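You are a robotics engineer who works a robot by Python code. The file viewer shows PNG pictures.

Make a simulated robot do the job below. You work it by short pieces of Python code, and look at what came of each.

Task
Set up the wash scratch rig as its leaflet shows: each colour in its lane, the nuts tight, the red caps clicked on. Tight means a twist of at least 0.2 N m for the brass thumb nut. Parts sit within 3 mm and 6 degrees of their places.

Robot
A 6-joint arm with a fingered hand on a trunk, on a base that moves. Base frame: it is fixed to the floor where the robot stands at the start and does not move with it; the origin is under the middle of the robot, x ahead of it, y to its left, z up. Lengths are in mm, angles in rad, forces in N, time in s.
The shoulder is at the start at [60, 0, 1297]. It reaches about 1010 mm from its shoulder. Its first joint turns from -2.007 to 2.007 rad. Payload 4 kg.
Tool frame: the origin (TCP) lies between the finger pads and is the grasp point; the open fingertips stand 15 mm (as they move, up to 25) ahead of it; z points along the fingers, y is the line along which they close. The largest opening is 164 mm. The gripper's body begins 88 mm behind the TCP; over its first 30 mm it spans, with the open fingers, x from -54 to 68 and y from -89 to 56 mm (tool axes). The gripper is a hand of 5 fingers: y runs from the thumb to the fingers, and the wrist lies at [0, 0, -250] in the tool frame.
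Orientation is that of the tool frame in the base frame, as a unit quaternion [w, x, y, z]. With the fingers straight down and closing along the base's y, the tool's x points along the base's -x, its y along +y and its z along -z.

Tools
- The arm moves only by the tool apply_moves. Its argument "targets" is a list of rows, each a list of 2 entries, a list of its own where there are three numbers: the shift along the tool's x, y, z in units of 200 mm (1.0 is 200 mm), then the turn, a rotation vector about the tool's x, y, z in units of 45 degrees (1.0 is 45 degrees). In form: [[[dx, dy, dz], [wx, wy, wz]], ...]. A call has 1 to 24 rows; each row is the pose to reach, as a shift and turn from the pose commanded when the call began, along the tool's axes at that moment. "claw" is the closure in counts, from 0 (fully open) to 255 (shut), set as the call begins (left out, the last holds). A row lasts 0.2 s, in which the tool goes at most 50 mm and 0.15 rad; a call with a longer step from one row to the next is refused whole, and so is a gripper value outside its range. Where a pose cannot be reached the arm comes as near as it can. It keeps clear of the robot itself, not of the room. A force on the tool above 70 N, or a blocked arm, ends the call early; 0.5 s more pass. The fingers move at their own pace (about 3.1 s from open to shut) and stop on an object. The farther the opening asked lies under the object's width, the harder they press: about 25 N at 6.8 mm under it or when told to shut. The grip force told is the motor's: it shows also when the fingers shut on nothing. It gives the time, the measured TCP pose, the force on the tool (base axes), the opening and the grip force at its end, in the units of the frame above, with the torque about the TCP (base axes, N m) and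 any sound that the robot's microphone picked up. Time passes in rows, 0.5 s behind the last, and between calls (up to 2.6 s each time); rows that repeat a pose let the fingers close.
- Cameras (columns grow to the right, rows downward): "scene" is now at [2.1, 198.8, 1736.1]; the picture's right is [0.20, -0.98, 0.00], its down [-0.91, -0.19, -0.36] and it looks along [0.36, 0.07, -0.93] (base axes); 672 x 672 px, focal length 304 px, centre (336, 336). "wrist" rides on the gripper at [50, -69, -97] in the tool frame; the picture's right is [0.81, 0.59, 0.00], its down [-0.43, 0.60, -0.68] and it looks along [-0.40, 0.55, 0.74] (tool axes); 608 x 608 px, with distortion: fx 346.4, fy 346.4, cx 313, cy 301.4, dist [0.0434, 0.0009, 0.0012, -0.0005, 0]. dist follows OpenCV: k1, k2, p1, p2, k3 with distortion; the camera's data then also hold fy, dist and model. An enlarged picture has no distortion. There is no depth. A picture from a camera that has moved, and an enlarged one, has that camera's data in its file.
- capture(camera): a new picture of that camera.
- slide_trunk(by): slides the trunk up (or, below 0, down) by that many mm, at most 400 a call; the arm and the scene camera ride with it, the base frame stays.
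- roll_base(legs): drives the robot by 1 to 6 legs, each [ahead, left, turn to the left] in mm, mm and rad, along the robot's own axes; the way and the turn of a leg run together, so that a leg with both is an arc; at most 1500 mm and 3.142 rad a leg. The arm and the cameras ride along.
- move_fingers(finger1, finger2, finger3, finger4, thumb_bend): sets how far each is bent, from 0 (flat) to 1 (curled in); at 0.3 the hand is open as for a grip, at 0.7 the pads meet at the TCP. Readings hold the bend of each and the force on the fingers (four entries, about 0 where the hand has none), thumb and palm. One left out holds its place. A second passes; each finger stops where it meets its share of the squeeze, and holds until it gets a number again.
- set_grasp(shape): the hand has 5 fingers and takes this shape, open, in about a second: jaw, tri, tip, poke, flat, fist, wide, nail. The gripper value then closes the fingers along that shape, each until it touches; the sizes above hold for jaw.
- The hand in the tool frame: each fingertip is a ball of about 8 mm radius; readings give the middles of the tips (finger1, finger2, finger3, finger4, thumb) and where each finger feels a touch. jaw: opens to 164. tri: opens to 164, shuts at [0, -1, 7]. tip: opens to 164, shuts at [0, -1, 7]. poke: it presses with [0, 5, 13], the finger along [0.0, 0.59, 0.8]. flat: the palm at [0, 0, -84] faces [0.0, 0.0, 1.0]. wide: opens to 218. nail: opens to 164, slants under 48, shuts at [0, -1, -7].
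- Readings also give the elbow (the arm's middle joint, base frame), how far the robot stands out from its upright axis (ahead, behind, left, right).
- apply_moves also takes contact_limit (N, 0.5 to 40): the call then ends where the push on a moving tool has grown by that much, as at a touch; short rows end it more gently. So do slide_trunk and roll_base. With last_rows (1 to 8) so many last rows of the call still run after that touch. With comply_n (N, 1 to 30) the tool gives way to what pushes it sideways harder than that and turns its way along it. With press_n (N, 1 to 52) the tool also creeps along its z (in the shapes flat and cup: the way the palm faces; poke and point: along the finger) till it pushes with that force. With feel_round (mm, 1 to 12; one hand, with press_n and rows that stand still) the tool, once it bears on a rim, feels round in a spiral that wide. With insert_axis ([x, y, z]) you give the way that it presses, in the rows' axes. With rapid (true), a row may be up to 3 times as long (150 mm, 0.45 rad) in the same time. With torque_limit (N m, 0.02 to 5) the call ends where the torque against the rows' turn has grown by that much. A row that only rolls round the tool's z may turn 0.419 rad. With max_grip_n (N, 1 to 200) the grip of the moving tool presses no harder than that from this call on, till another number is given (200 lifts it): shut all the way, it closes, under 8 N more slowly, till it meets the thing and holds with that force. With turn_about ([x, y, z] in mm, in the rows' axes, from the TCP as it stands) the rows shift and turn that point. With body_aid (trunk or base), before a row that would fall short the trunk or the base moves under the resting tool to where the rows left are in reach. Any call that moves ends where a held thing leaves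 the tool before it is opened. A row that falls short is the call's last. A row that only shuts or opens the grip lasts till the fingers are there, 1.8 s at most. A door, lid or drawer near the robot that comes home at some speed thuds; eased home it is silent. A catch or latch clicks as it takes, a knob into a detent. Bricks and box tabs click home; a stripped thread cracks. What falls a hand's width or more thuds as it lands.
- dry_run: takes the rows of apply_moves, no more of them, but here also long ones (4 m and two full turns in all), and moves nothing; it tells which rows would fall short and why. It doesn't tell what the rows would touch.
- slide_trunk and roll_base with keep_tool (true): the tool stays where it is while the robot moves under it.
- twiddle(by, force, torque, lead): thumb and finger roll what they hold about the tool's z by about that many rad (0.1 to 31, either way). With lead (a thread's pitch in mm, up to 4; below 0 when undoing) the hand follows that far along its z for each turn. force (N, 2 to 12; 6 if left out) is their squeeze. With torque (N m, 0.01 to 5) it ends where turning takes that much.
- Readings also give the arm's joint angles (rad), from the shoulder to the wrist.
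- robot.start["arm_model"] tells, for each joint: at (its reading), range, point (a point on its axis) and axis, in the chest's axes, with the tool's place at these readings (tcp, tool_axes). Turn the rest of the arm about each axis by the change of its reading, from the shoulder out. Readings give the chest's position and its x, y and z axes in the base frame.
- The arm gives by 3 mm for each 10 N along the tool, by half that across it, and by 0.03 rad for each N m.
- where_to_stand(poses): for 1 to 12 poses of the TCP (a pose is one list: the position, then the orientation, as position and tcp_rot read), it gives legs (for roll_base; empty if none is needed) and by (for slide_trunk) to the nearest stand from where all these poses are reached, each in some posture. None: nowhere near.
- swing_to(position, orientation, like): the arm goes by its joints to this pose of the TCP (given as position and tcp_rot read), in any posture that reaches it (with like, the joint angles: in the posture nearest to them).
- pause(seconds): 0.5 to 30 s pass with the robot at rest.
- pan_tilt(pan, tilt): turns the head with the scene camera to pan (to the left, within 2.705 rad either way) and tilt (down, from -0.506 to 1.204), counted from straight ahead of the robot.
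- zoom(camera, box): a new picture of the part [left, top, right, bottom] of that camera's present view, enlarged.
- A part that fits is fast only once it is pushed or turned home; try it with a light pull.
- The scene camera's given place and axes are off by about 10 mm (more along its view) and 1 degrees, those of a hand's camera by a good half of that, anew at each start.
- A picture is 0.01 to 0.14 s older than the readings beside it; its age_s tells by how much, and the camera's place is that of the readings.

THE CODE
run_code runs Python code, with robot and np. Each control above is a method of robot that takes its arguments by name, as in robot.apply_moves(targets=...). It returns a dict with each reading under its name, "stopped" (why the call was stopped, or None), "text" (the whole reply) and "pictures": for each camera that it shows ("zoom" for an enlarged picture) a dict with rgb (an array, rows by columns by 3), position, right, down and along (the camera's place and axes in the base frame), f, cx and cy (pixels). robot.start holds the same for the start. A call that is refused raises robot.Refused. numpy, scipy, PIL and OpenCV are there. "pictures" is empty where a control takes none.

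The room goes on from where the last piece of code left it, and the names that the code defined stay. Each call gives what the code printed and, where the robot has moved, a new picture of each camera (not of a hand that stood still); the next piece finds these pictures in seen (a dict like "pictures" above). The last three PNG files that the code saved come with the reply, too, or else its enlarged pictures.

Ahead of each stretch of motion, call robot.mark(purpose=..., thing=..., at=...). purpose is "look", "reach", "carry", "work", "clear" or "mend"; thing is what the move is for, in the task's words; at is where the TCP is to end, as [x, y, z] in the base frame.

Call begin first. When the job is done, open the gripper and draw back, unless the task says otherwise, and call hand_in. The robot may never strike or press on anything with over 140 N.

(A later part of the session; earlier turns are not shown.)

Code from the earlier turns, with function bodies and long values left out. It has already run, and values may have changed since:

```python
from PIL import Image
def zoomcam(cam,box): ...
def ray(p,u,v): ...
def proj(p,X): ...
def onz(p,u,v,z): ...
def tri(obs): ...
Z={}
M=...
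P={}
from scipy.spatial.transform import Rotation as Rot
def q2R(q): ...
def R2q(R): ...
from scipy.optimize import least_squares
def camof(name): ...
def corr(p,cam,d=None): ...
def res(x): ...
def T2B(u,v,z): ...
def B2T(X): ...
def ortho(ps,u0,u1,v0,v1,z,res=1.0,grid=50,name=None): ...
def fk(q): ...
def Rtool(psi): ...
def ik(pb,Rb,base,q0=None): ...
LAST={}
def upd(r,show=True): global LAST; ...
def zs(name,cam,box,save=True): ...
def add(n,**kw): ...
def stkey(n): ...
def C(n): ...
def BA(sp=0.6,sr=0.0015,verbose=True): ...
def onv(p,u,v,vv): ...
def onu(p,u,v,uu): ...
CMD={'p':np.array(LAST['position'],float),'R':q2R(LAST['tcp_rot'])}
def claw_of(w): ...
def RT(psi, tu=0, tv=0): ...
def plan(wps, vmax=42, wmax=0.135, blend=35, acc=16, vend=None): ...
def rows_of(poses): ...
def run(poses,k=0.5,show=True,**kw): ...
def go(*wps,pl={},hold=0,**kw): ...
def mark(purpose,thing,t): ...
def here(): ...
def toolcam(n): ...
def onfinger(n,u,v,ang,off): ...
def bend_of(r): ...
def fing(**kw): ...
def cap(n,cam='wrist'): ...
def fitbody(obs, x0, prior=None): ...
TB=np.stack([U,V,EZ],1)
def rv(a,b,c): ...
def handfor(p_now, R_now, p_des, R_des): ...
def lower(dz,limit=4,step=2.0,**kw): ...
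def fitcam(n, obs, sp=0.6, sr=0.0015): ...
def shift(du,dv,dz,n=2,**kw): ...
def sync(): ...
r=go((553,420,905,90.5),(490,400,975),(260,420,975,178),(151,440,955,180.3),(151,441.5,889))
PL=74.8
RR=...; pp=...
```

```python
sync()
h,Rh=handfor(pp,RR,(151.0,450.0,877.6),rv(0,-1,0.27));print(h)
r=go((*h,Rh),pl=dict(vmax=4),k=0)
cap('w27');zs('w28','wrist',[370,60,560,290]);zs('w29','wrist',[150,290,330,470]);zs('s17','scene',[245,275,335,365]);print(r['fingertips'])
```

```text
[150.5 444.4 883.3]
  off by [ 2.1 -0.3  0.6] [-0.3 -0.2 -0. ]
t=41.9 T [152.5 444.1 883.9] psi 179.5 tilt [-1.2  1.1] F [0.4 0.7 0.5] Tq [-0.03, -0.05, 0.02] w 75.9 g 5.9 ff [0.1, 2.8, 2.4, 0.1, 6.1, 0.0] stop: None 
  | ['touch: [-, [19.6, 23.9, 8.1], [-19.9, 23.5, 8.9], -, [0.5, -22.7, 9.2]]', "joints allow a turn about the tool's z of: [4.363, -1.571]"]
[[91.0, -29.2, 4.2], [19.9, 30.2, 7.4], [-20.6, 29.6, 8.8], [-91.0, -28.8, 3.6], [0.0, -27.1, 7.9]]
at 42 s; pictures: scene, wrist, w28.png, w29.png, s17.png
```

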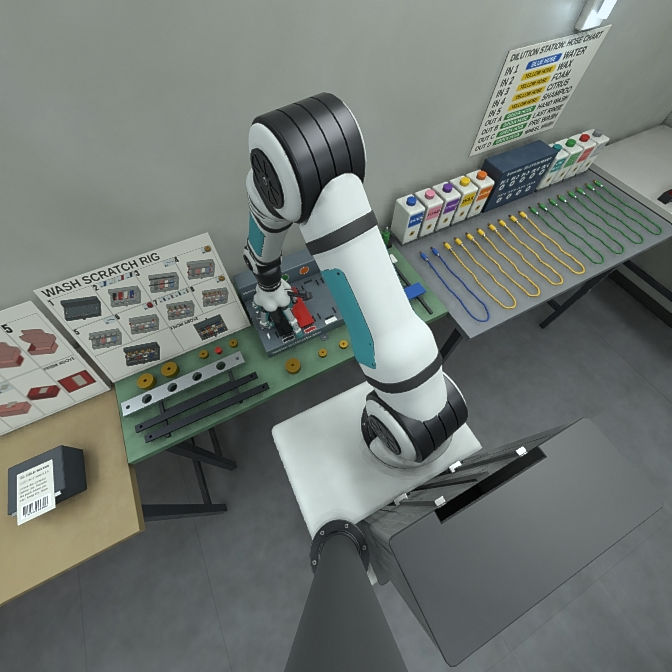

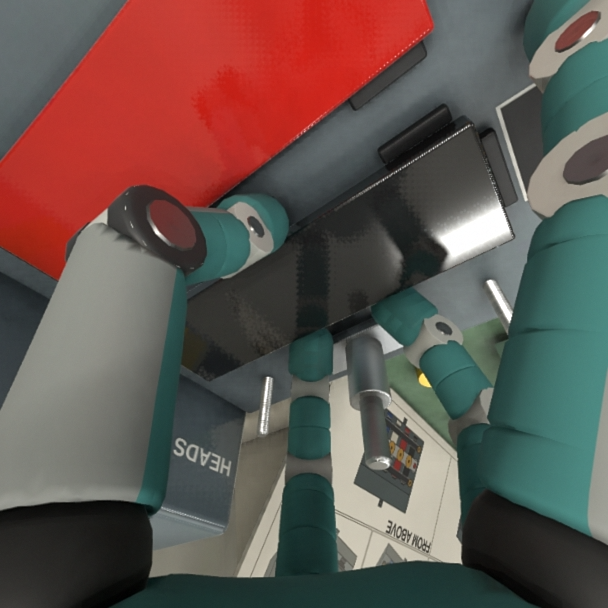

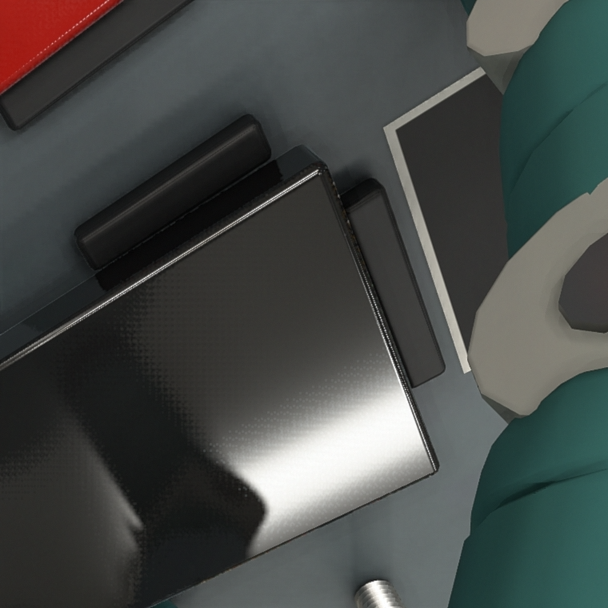

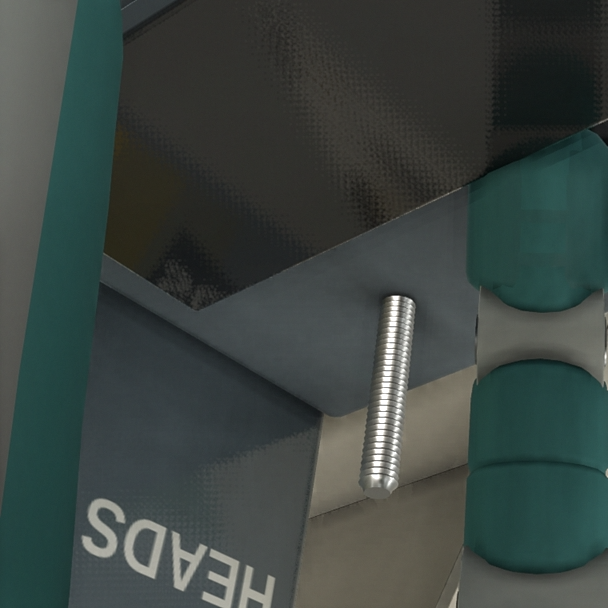

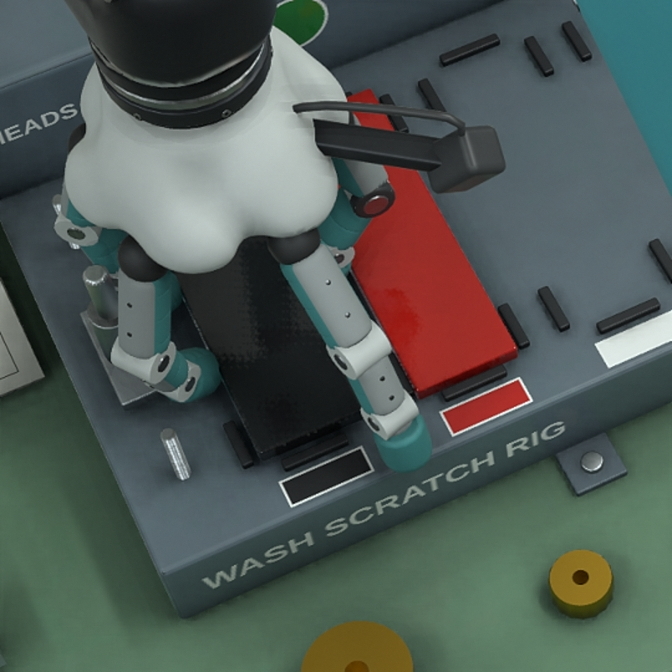

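```python
fitcam('w27',[('w28','lk4',383,128),('w28','lk3',465,373),('w29','studBL',378,492),('w27','postL',378,464.5)])
pp,RR=fitbody([('w28',331,163,(22,-PL,0)),('w28',440,469,(-22,-PL,0)),('s17',259,451,(-22,-PL,0)),('w29',197,312,(-22,PL,0)),('w28',305,143,(22,-PL,-7))],[150,445,885,0,0,0])
print(pp,np.degrees(Rot.from_matrix(RR).as_rotvec()))
print('ridge',B2T(onz(C('w28'),272,156,869)),B2T(onz(C('w28'),95,270,869)),B2T(onz(C('w28'),386,185,869)),B2T(onz(C('w28'),446,372,869)))
```

```text
cam [ 0.4 -0.3 -0.1] [0.05, -0.02, 0.08] [ 1.   0.2 -0.5  0.2 -0.8 -0.7  0.7 -0. ]
  res [-2.6  2.   2.  -0.5  1.9  3.1 -1.2 -0.1  1.3 -0.8]
[152.1 450.1 877.2] [-0.1 -0.5  0.3]
ridge [174.6 378.6 869. ] [174.5 399.6 869. ] [164.5 369.5 869. ] [137.4 369.8 869. ]
at 42 s; pictures: none, as the robot has not moved
```

```python
r=shift(-1.0,0,-0.5,n=1)
mark('clear','black panel',(152,441,950))
r=fing(finger2=bend_of(39),finger3=bend_of(39),thumb_bend=bend_of(33))
cap('w27');zs('w28','wrist',[370,60,560,290]);zs('w29','wrist',[150,290,330,470]);zs('s17','scene',[245,275,335,365]);
```

```text
off by [ 1.2 -1.6 -0.8] [-0.2 -0.2  0.1]
t=42.5 T [150.6 442.8 882. ] psi 179.6 tilt [-1.2  1.2] F [ 0.3  0.1 -0.3] Tq [0.03, 0.02, 0.01] w 75.9 g 6.6 ff [0.1, 3.3, 2.9, 0.0, 6.2, 0.1] stop: None 
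  | ['touch: [-, [19.0, 24.3, 7.5], [-20.6, 23.9, 8.8], -, [-0.2, -20.6, 6.9]]', "joints allow a turn about the tool's z of: [4.363, -1.571]"]
t=43.6 T [150.8 443.3 881.5] psi 179.6 tilt [-1.2  1.1] F [-0.5  0.1 -0.2] Tq [-0.0, 0.02, -0.01] w 76.2 g 0.1 ff [0.0, 0.1, 0.0, 0.0, 0.1, 0.0] stop: None 
  tips [[91.0, -29.2, 4.2], [22.5, 33.1, 7.4], [-25.0, 32.4, 7.2], [-91.0, -28.8, 3.6], [-0.1, -35.0, 7.3]] [0.26, 0.54, 0.54, 0.26, 0.57] ['mean force: [-0.17, -0.1, 0.45]']
at 44 s; pictures: scene, wrist, w28.png, w29.png, s17.png
```

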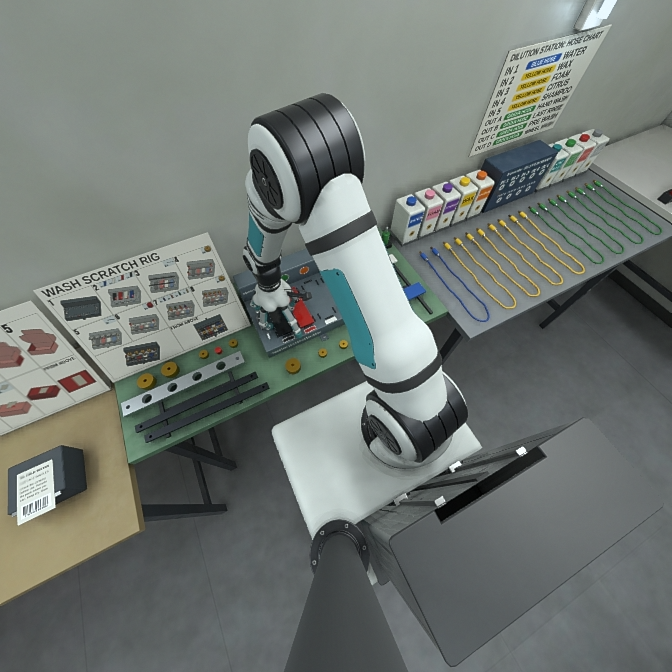

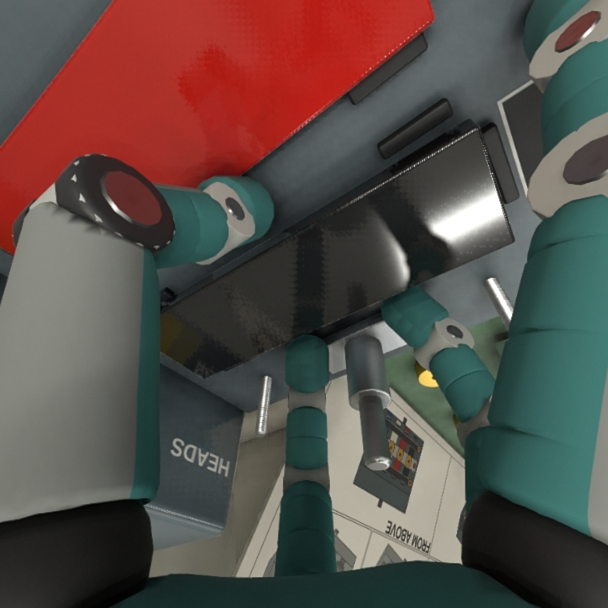

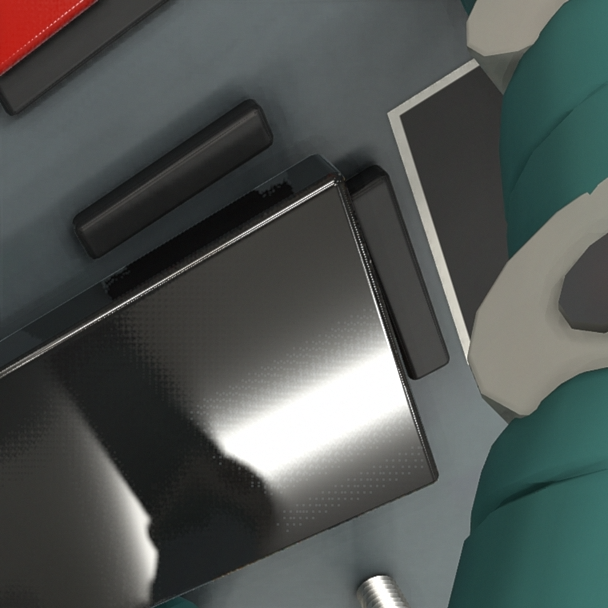

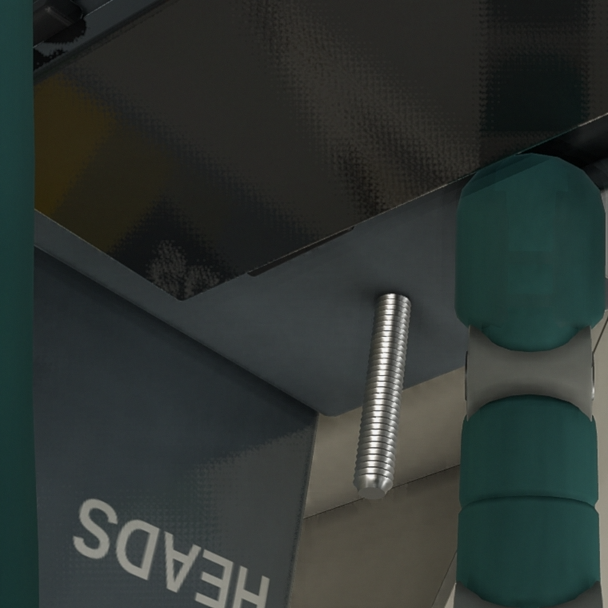

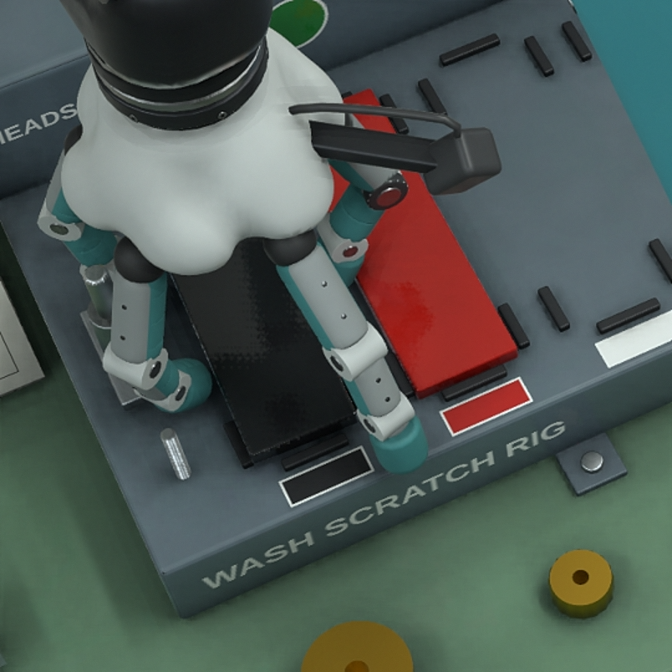

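```python
fitcam('w27',[('w28','lk4',387,114),('w29','studBL',373,492),('w27','postL',377.5,464.5)])
pp,RR=fitbody([('w28',344,175,(22,-PL,0)),('w28',440,479,(-22,-PL,0)),('s17',249,456,(-22,-PL,0)),('w29',182,302,(-22,PL,0)),('w28',319,154,(22,-PL,-7))],[150,445,885,0,0,0])
print(pp,np.degrees(Rot.from_matrix(RR).as_rotvec()))
print([pp+RR@np.array(c) for c in((22,-PL,0),(-22,-PL,0),(-22,PL,0),(22,PL,0))])
print(B2T(tri([(C('w28'),440,479),(C('s17'),249,456)])[0]))
```

```text
cam [0.3 0.  0.2] [0.02, 0.01, 0.03] [ 0.1  0.3 -0.2 -0.6  0.7  0.6]
  res [-1.5  0.9  0.4  0.5  2.3  2.3 -0.4  0.   1.1 -0.6]
[150.7 450.2 875.6] [ 0.1 -0.1 -1.7]
[array([170.4, 374.8, 875.5]), array([126.4, 376.1, 875.5]), array([130.9, 525.6, 875.6]), array([174.9, 524.3, 875.7])]
[126.3 376.6 875.9]
at 44 s; pictures: none, as the robot has not moved
```

```python
mark('mend','black panel',(151,443,882))
r=fing(finger2=bend_of(32))
cap('w27');zs('w28','wrist',[370,60,560,290]);zs('w29','wrist',[150,290,330,470]);zs('s17','scene',[245,275,335,365]);
```

```text
t=44.7 T [150.4 444.4 882.2] psi 179.6 tilt [-1.3  1.3] F [-0.2  0.2  0.1] Tq [0.02, -0.02, 0.0] w 76.2 g 0.1 ff [0.0, 0.2, 0.0, 0.0, 0.0, 0.1] stop: None 
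  tips [[91.0, -29.2, 4.2], [19.5, 27.0, 6.7], [-23.8, 32.6, 6.1], [-91.0, -28.8, 3.6], [-0.1, -35.0, 7.3]] [0.26, 0.57, 0.54, 0.26, 0.57] ['mean force: [-0.09, 0.12, -0.01]']
at 45 s; pictures: scene, wrist, w28.png, w29.png, s17.png
```

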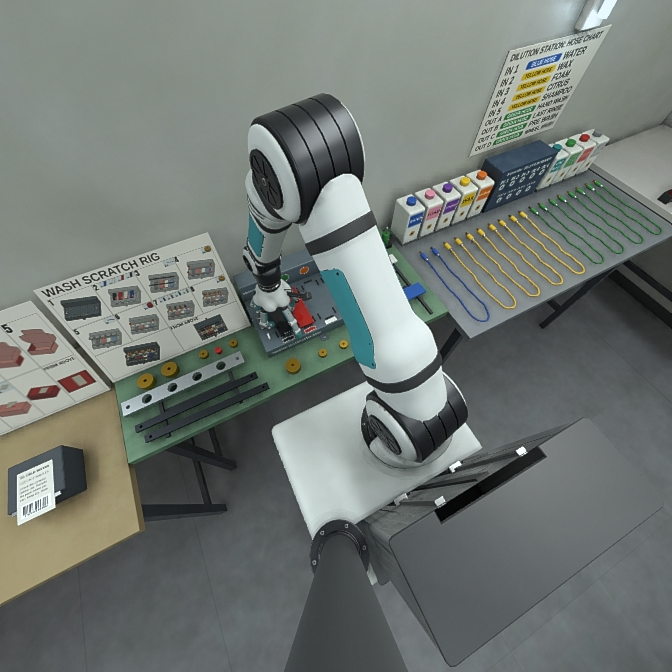

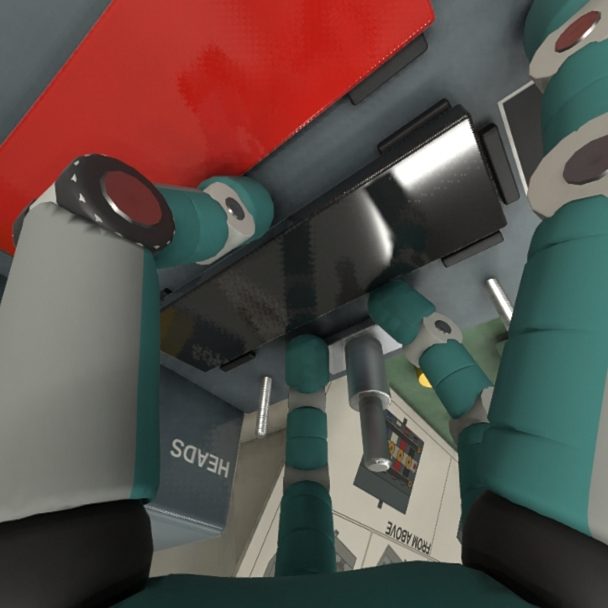

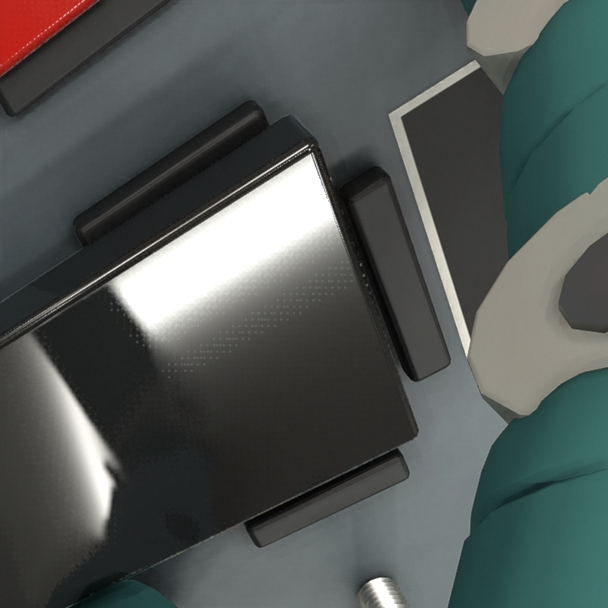

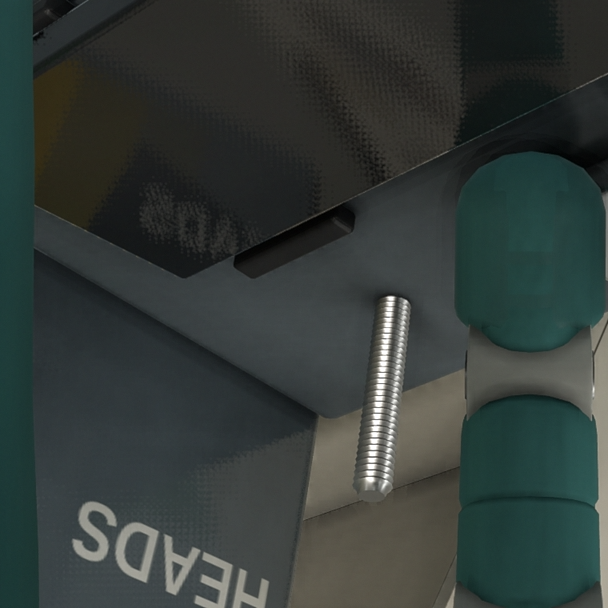

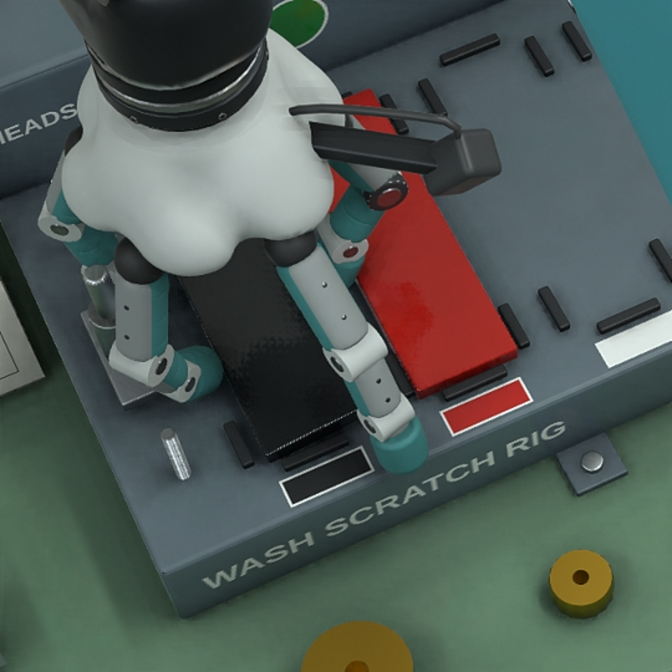

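```python
r=fing(finger2=bend_of(39),thumb_bend=bend_of(25.5))
cap('w27');zs('w28','wrist',[370,60,560,290]);zs('w29','wrist',[150,290,330,470]);zs('s17','scene',[245,275,335,365]);
```

```text
t=46.0 T [151.8 444.2 881. ] psi 179.7 tilt [-1.2  1.1] F [ 2.1  0.4 -0.3] Tq [0.0, -0.04, 0.01] w 75.9 g 1.6 ff [0.1, 0.0, 0.3, 0.0, 3.1, 0.0] stop: None 
  tips [[91.0, -29.2, 4.2], [23.7, 32.6, 5.6], [-23.2, 32.4, 7.6], [-91.0, -28.8, 3.6], [0.2, -24.5, 6.4]] [0.26, 0.54, 0.54, 0.26, 0.61] ['mean force: [0.43, -0.53, 0.53]', 'touch: [-, -, -, -, [-0.3, -19.5, 8.3]]']
at 46 s; pictures: scene, wrist, w28.png, w29.png, s17.png
```

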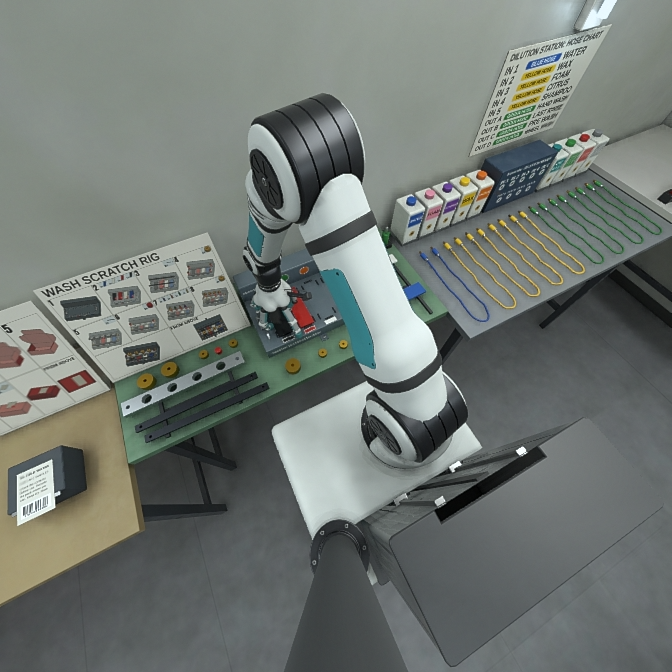

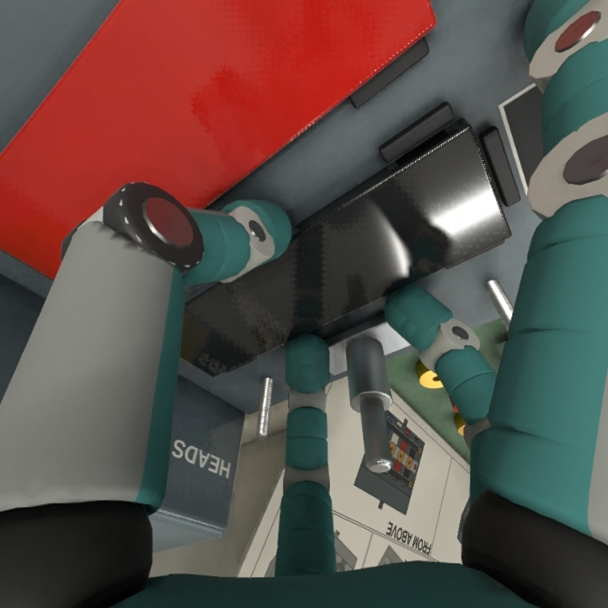

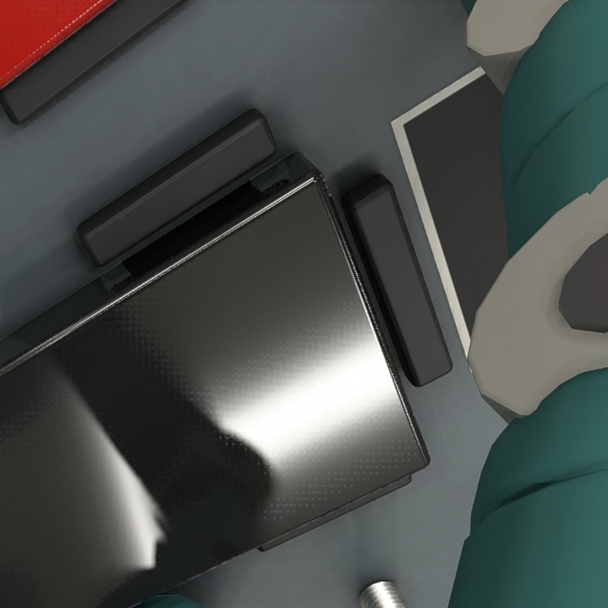

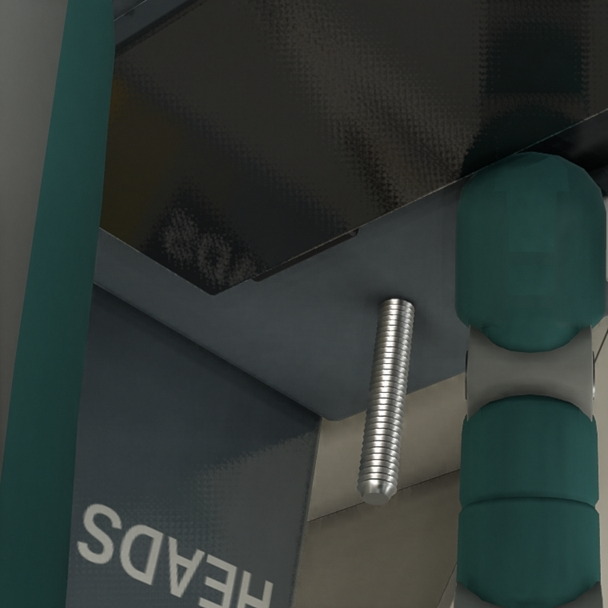

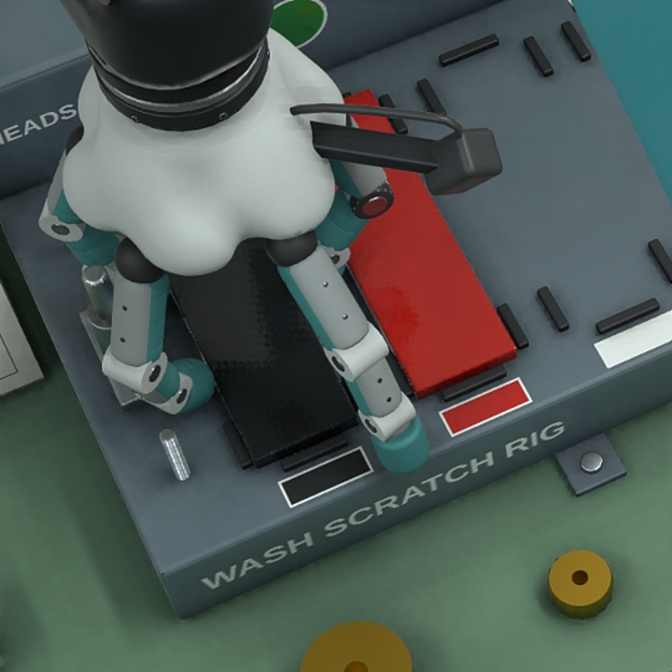

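```python
mark('clear','black panel',(152,438,950))
r=fing(thumb_bend=bend_of(33))
cap('w27');zs('w28','wrist',[370,60,560,290],False);zs('w29','wrist',[150,290,330,470],False)
for k in('blue_fr','blue_fl','blue_bl','blue_br'):print(B2T(P[k]))
sync();h=here()
mark('reach','blue panel',(565.7,354.8,844))
r=go((h[0]+1,h[1]-3,945,180),(250,410,975,170),(520,360,960,95),(565.7,354.8,920,90.3),(565.7,354.8,868))
cap('w30');zs('s18','scene',[255,255,367,367]);print(r['fingertips'])
print(proj(C('w30'),[P[k] for k in('blue_fr','blue_fl','blue_bl','blue_br')]))
```

```text
t=46.9 T [151.4 443.9 881.7] psi 179.6 tilt [-1.1  1.4] F [ 0.2 -0.4 -0.2] Tq [0.01, 0.01, 0.03] w 76.4 g 0.0 ff [0.0, 0.0, 0.0, 0.0, 0.1, 0.0] stop: None 
  tips [[91.0, -29.2, 4.2], [23.7, 32.6, 5.6], [-23.2, 32.4, 7.6], [-91.0, -28.8, 3.6], [-0.2, -34.1, 5.8]] [0.26, 0.54, 0.54, 0.26, 0.57] ['mean force: [0.72, -0.42, 0.1]']
[633.5 333.4 835.9]
[484.7 332.7 835.9]
[484.5 376.5 835.9]
[634.1 377.  835.9]
  off by [ 0.4  1.6 -1.6] [-0.1  0.2 -0.1]
t=51.8 T [566.1 356.4 866.4] psi 90.2 tilt [-0.2 -0.1] F [ 0.1  0.1 -0.1] Tq [0.02, 0.0, 0.01] w 76.4 g 0.2 ff [0.0, 0.0, 0.0, 0.0, 0.1, 0.0] stop: None 
  | ["joints allow a turn about the tool's z of: [3.665, -2.269]"]
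[[91.0, -29.2, 4.2], [23.7, 32.6, 5.6], [-23.2, 32.4, 7.6], [-91.0, -28.8, 3.6], [-0.2, -34.1, 5.8]]
[[165.1 288.5]
 [483.9  71.2]
 [518.5 185.5]
 [229.6 339.1]]
at 52 s; pictures: scene, wrist, s18.png
```

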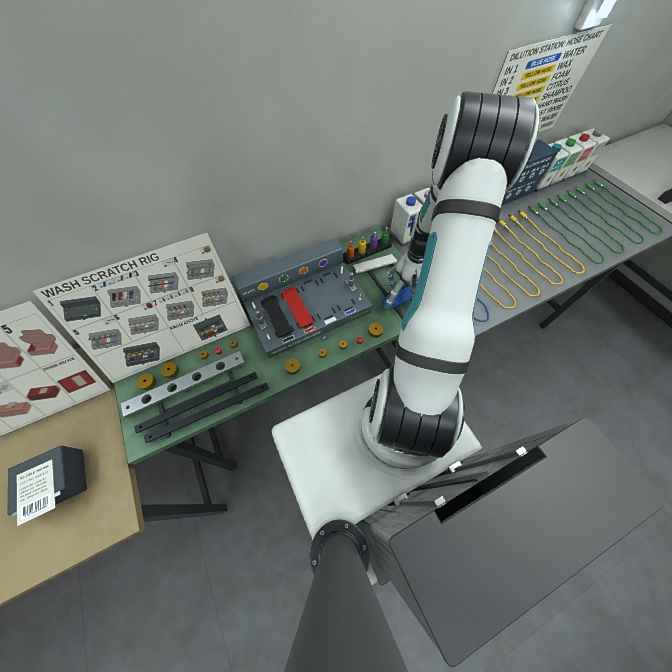

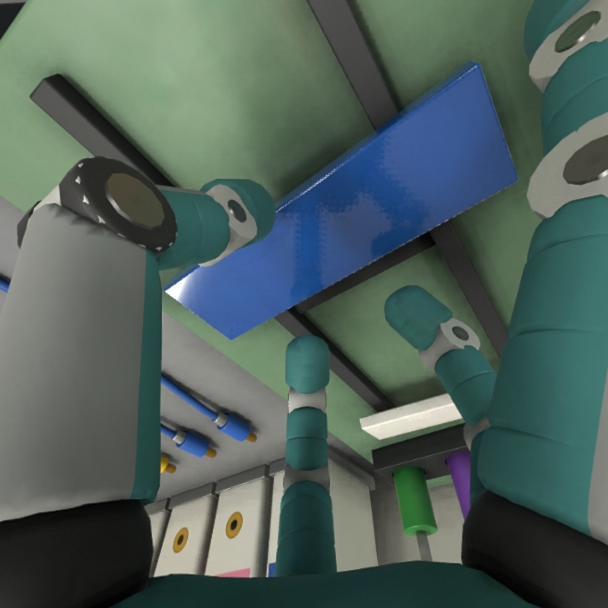

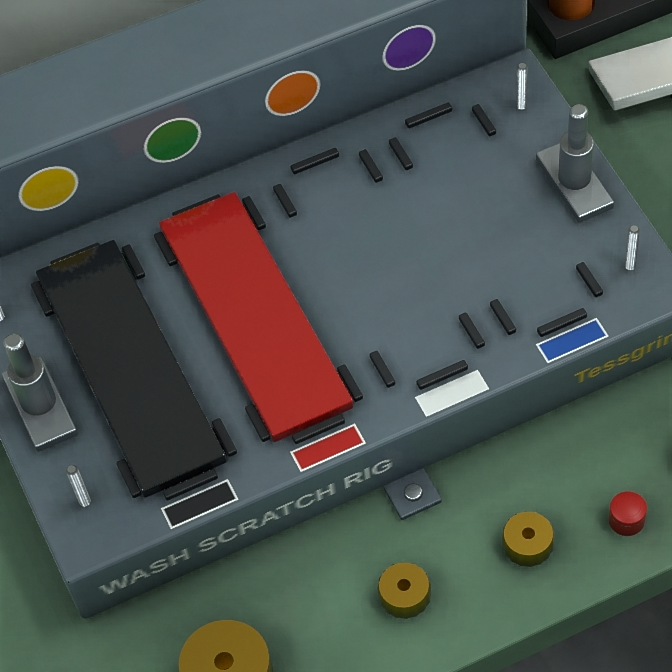

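```python
Image.fromarray(np.hstack([Z['w28']['rgb'],Z['w29']['rgb']])).save('a.png')
zs('s19','scene',[255,285,315,345])
for a,b in [(('w29',210,295),('s18',37,270)),(('w28',322,168),('s18',226,455)),(('w28',428,458),('s18',143,490))]:
    X,e=tri([(C(a[0]),*a[1:]),(C(b[0]),*b[1:])]);print(B2T(X),e)
for q in [(37,270),(116,241),(226,455),(143,490),(160,221),(236,193),(353,401),(274,433)]: print(B2T(onz(C('s18'),*q,872.3)))
```

```text
[127.4 525.4 871.8] [0.5855749478304321, 0.5855749478304999]
[172.4 376.  873. ] [0.1345791102677009, 0.13457911026771313]
[128.6 376.4 872. ] [0.6452547996697854, 0.6452547996698502]
[127.6 525.7 872.3]
[171.5 524.3 872.3]
[172.3 376.5 872.3]
[128.2 376.9 872.3]
[197.3 525.9 872.3]
[240.9 524.6 872.3]
[241.7 376.3 872.3]
[198.7 377.3 872.3]
at 52 s; pictures: a.png, s19.png
```

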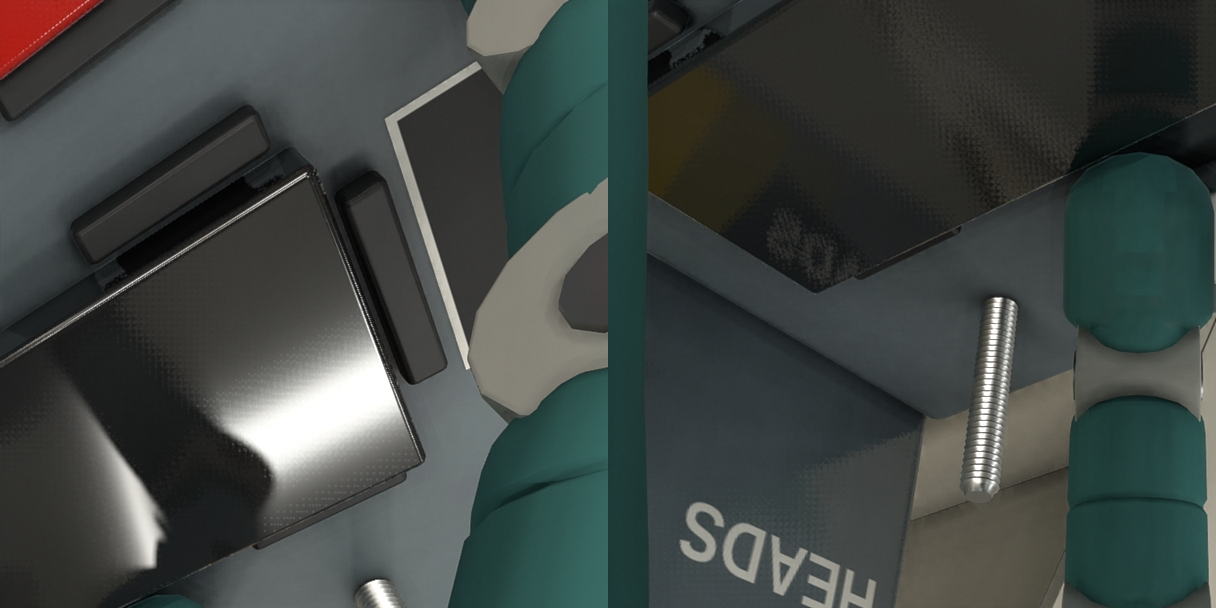

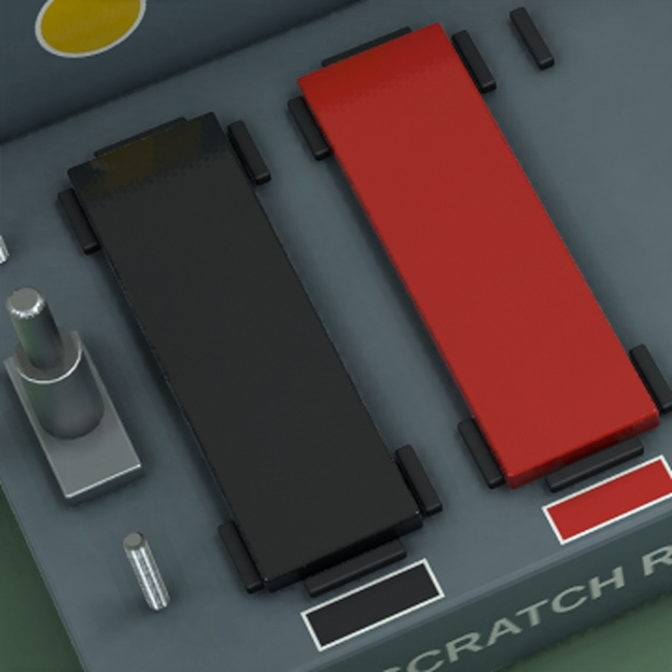

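```python
r=go((565.7,354.8,857,90.3),(565.7,354.8,844.8),pl=dict(vmax=20,vend=8,blend=6))
r=fing(finger2=bend_of(22),finger3=bend_of(22),thumb_bend=bend_of(23))
cap('w31');print(proj(C('w31'),[P[k] for k in('blue_fr','blue_fl','blue_bl','blue_br')]))
```

```text
t=52.8 T [565.4 355.4 845.3] psi 90.2 tilt [-0.2 -0.1] F [-0.1 -0.1  0.1] Tq [0.05, 0.0, -0.01] w 76.4 g 0.0 ff [0.0, 0.1, 0.0, 0.0, 0.0, 0.0] stop: None 
  | ["joints allow a turn about the tool's z of: [3.665, -2.269]"]
t=54.0 T [566.  355.5 845.8] psi 90.2 tilt [-0.2 -0.1] F [ 0.1 -0.1  3.5] Tq [0.05, -0.03, -0.03] w 76.4 g 5.2 ff [0.0, 2.6, 2.7, 0.0, 5.8, 0.0] stop: None 
  tips [[91.0, -29.2, 4.2], [22.0, 31.3, 10.6], [-23.1, 33.1, 9.2], [-91.0, -28.8, 3.6], [0.2, -24.3, 7.1]] [0.26, 0.54, 0.54, 0.26, 0.63] ['mean force: [-0.08, -0.15, 0.51]', 'touch: [-, [21.9, 26.3, 9.8], [-23.0, 25.7, 10.0], -, [0.1, -19.8, 6.4]]']
[[149.7 319. ]
 [512.4  84.7]
 [545.9 210.6]
 [222.3 369.7]]
at 54 s; pictures: scene, wrist
```

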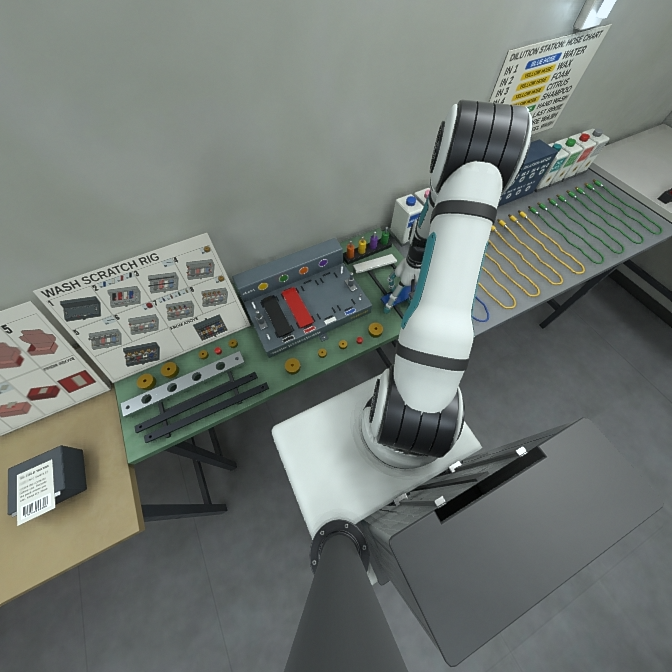

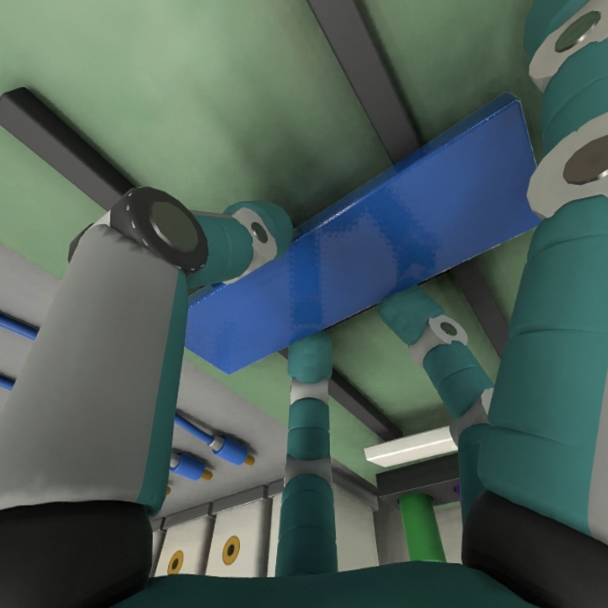

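```python
mark('carry','blue panel',(356.3,444.5,882))
r=go((565,355,905,90.3),(500,380,975),(390,430,975,3),(356,441.5,955,0.3),(356,442.5,891))
cap('w32');zs('w33','wrist',[400,50,560,260]);zs('w34','wrist',[150,290,330,470]);zs('s20','scene',[300,250,390,340]);print(r['fingertips'])
```

```text
off by [-1.8 -2.4  0.7] [-0.   0.3  0.2]
t=58.6 T [354.2 440.1 891.7] psi 0.5 tilt [-0.3 -0. ] F [0.3 0.3 0.1] Tq [0.03, 0.02, 0.03] w 76.4 g 5.4 ff [0.0, 3.0, 2.7, 0.1, 5.7, 0.0] stop: None 
  | ['touch: [-, [21.4, 26.5, 9.2], [-23.5, 27.1, 10.5], -, [-0.4, -18.2, 5.7]]', "joints allow a turn about the tool's z of: [1.571, -4.363]"]
[[91.0, -29.2, 4.2], [22.4, 33.0, 10.6], [-22.6, 32.9, 11.4], [-91.0, -28.8, 3.6], [0.3, -24.2, 6.3]]
at 59 s; pictures: scene, wrist, w33.png, w34.png, s20.png
```

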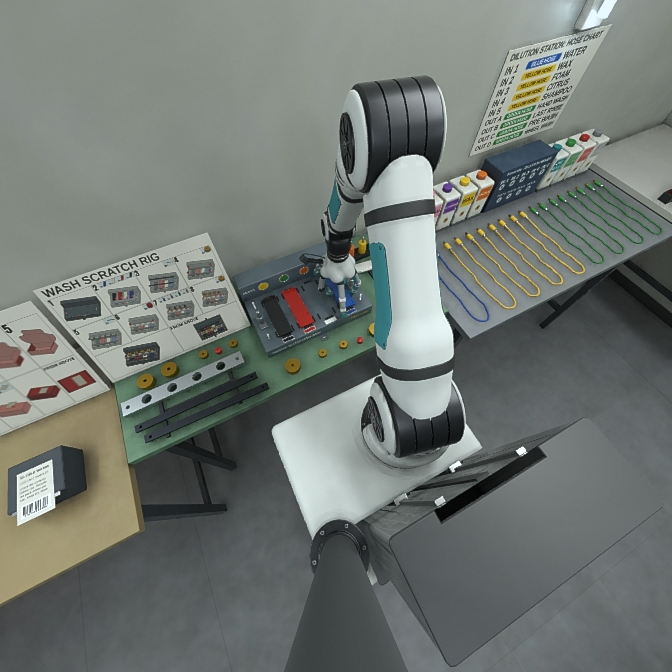

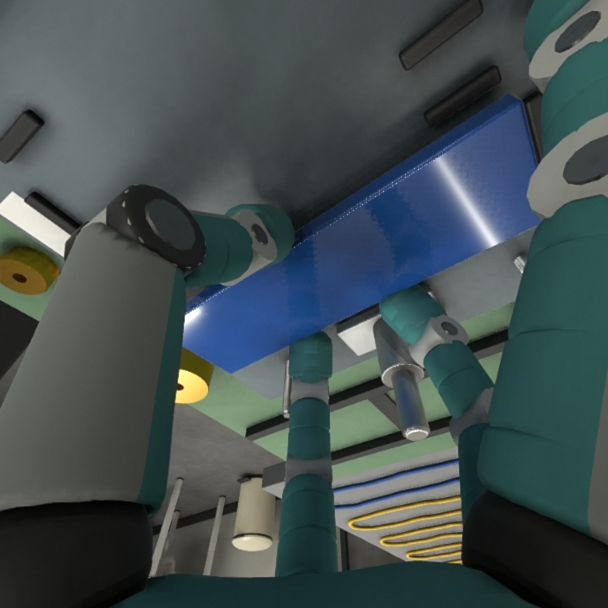

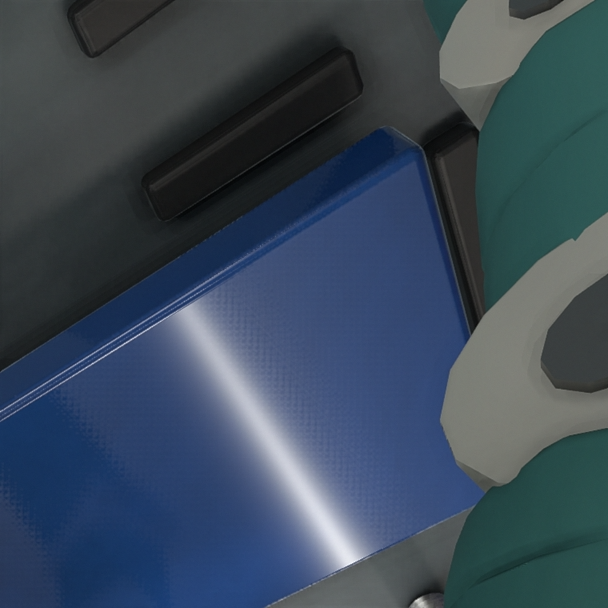

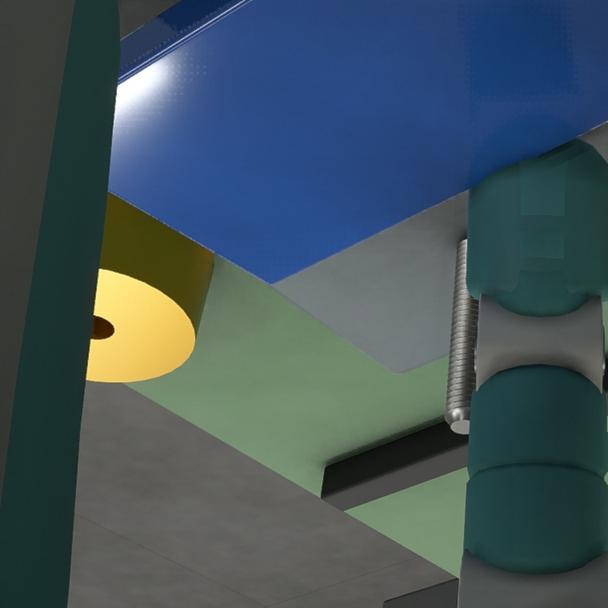

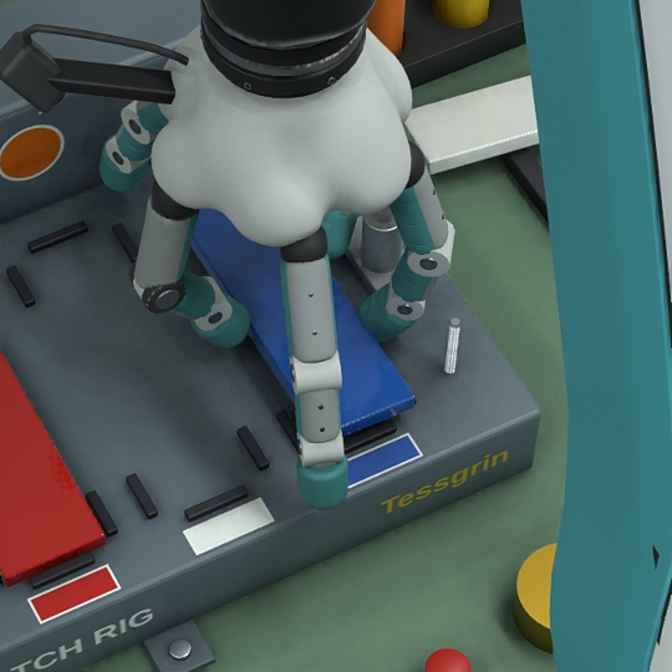

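```python
add('w32',postR=(417,435));add('w34',studFR=(460,427))
add('s20',studFR=(455,321),lb1=(423,456),lb4=(413,434),lr1=(120,590),lr2=(37,623),screw=(180,648))
BA(verbose=['studFR','postR','studBR','lb1','lb2'])
def fitbody(obs,x0,edges=(),prior=None):
    cs={o[0]:C(o[0]) for o in list(obs)+list(edges)}
    def f(x):
        R=Rot.from_rotvec(x[3:]).as_matrix();r=[];W=lambda m:TB@(x[:3]+R@np.array(m,float))
        for n,u,v,m in obs: r+=list(proj(cs[n],W(m))[0]-[u,v])
        for n,u,v,m1,m2 in edges:
            o,d=ray(cs[n],u,v);a,b=W(m1),W(m2);nn=np.cross(a-o,b-o);r.append(cs[n]['f']*(d@nn)/np.linalg.norm(nn))
        if prior: r+=list(prior(x[:3],R))
        return np.array(r)
    so=least_squares(f,np.array(x0,float),x_scale=[1,1,1,.01,.01,.01]);R=Rot.from_rotvec(so.x[3:]).as_matrix()
    print('  res',so.fun,'\n  pose',so.x[:3],np.round(np.degrees(so.x[3:]),2).tolist())
    return so.x[:3],R
FLc,FRc,BLc,BRc=(-22,-PL,0),(22,-PL,0),(-22,PL,0),(22,PL,0)
pp,RR=fitbody([('w33',422,148,BLc),('w33',388,123,(-22,PL,-7)),('w34',272,285,FRc),('s20',414,398,FRc)],[360,450,885,0,0,0],
  edges=[('w33',272,606,FRc,BRc),('w33',474,507,FRc,BRc),('w33',468,330,BLc,BRc),('w34',110,192,FLc,FRc),('w33',2,371,(-22,-PL,-7),(-22,PL,-7)),('s20',346,421,FLc,FRc)])
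print('ridge',B2T(onz(C('w33'),365,92,868.6)),B2T(onz(C('w33'),163,221,868.6)),B2T(onz(C('w33'),432,160,868.6)))
```

```text
cost 139.4 n 617 scene [-0.   5.8 -2.3] [-0.75, 0.05, 0.89] wrist [ 0.3 -0.9  1.2] [0.22, 0.7, -0.52] sd [0.6 0.9 1. ]
  st s [-0.  -0.  -0.6] [0.03, -0.0, -0.0]
  st s [ 0.  -0.1  0.2] [-0.0, 0.01, -0.01]
  st s [0.  0.  0.1] [-0.01, 0.0, 0.04]
  st s [-0.1  0.1  0.1] [-0.02, -0.02, -0.01]
  st s [ 0.1 -0.   0.2] [-0.01, 0.01, -0.02]
  st s [-0.   0.1 -0.1] [0.0, 0.01, 0.01]
  st w [ 2.8  4.  -5.1] [-0.0, 0.03, 0.17]
  st w [ 0.2 -0.7 -0.2] [0.04, -0.01, 0.03]
  st w [-0.6 -0.1  0.4] [-0.01, -0.04, -0.01]
  st w [ 0.  -0.   0.4] [0.0, 0.01, -0.01]
  st w [ 0.1 -0.2 -0.1] [0.03, -0.0, 0.03]
  st w [-0.3  0.5 -0.1] [-0.1, -0.0, -0.09]
  st w [-0.2 -0.3  0.3] [0.02, 0.03, -0.09]
postR [409.6 452.5 924.4] [0.5 0.6 1.3] [1.2 0.7 0.8 0.8 2. ]
studFR [409.4 390.3 897.1] [0.4 0.5 1.3] [0.4 0.2 0.2 0.4 0.4 1.1]
studBR [409.1 514.2 897. ] [0.6 0.7 1.3] [0.8 0.4 0.1 1.1]
lb1 [377.3 356.1 865. ] [0.5 0.5 1.3] [1.  1.6 0.2 2.3 0.2]
lb2 [341.7 356.2 865.1] [0.5 0.5 1.3] [0.1 0.8 0.6 1.2]
  res [-0.3 -0.6  0.2  0.3 -1.   0.5  0.6 -0.8  1.   0.4  1.3  0.2 -1.5 -3.6] 
  pose [359.  448.5 883.1] [0.18, 4.21, 1.18]
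ridge [335.1 524.4 868.6] [335.  503.2 868.6] [345.3 528.4 868.6]
at 59 s; pictures: none, as the robot has not moved
```

```python
c0=lambda n:corr(Z[n],camof(n))
print(proj(c0('w32'),P['postR']),proj(c0('w34'),P['studFR']),proj(c0('w32'),P['nut1']),proj(c0('w34'),P['wt1']))
print(proj(C('w32'),P['postR']),proj(C('w34'),P['studFR']),proj(C('w32'),P['nut1']),proj(C('w34'),P['wt1']))
t=np.array(LAST['position'])+np.array(LAST['fingertips'])@q2R(LAST['tcp_rot']).T
print(proj(C('s20'),t))
R=q2R(LAST['tcp_rot']);print(R.T@(Z['w32']['position']-np.array(LAST['position'])))
print('ridge',B2T(onz(c0('w33'),365,92,868.6)),B2T(onz(c0('w33'),163,221,868.6)),B2T(onz(c0('w33'),432,160,868.6)))
zs('w35','wrist',[0,80,160,320]);zs('w36','wrist',[330,290,490,450])
```

```text
[[414.8 434.1]] [[461.1 426.2]] [[ 20.7 279.5]] [[ 93.8 327.4]]
[[415.  434.6]] [[460.4 427.2]] [[ 19.9 279.4]] [[ 92.7 327.8]]
[[125.7 176.4]
 [325.1 243.7]
 [375.  319.2]
 [323.  486. ]
 [230.3 323.5]]
[ 52.7 -68.8 -97.1]
ridge [335.  524.6 868.6] [334.9 503.3 868.6] [345.2 528.6 868.6]
at 59 s; pictures: w35.png, w36.png
```

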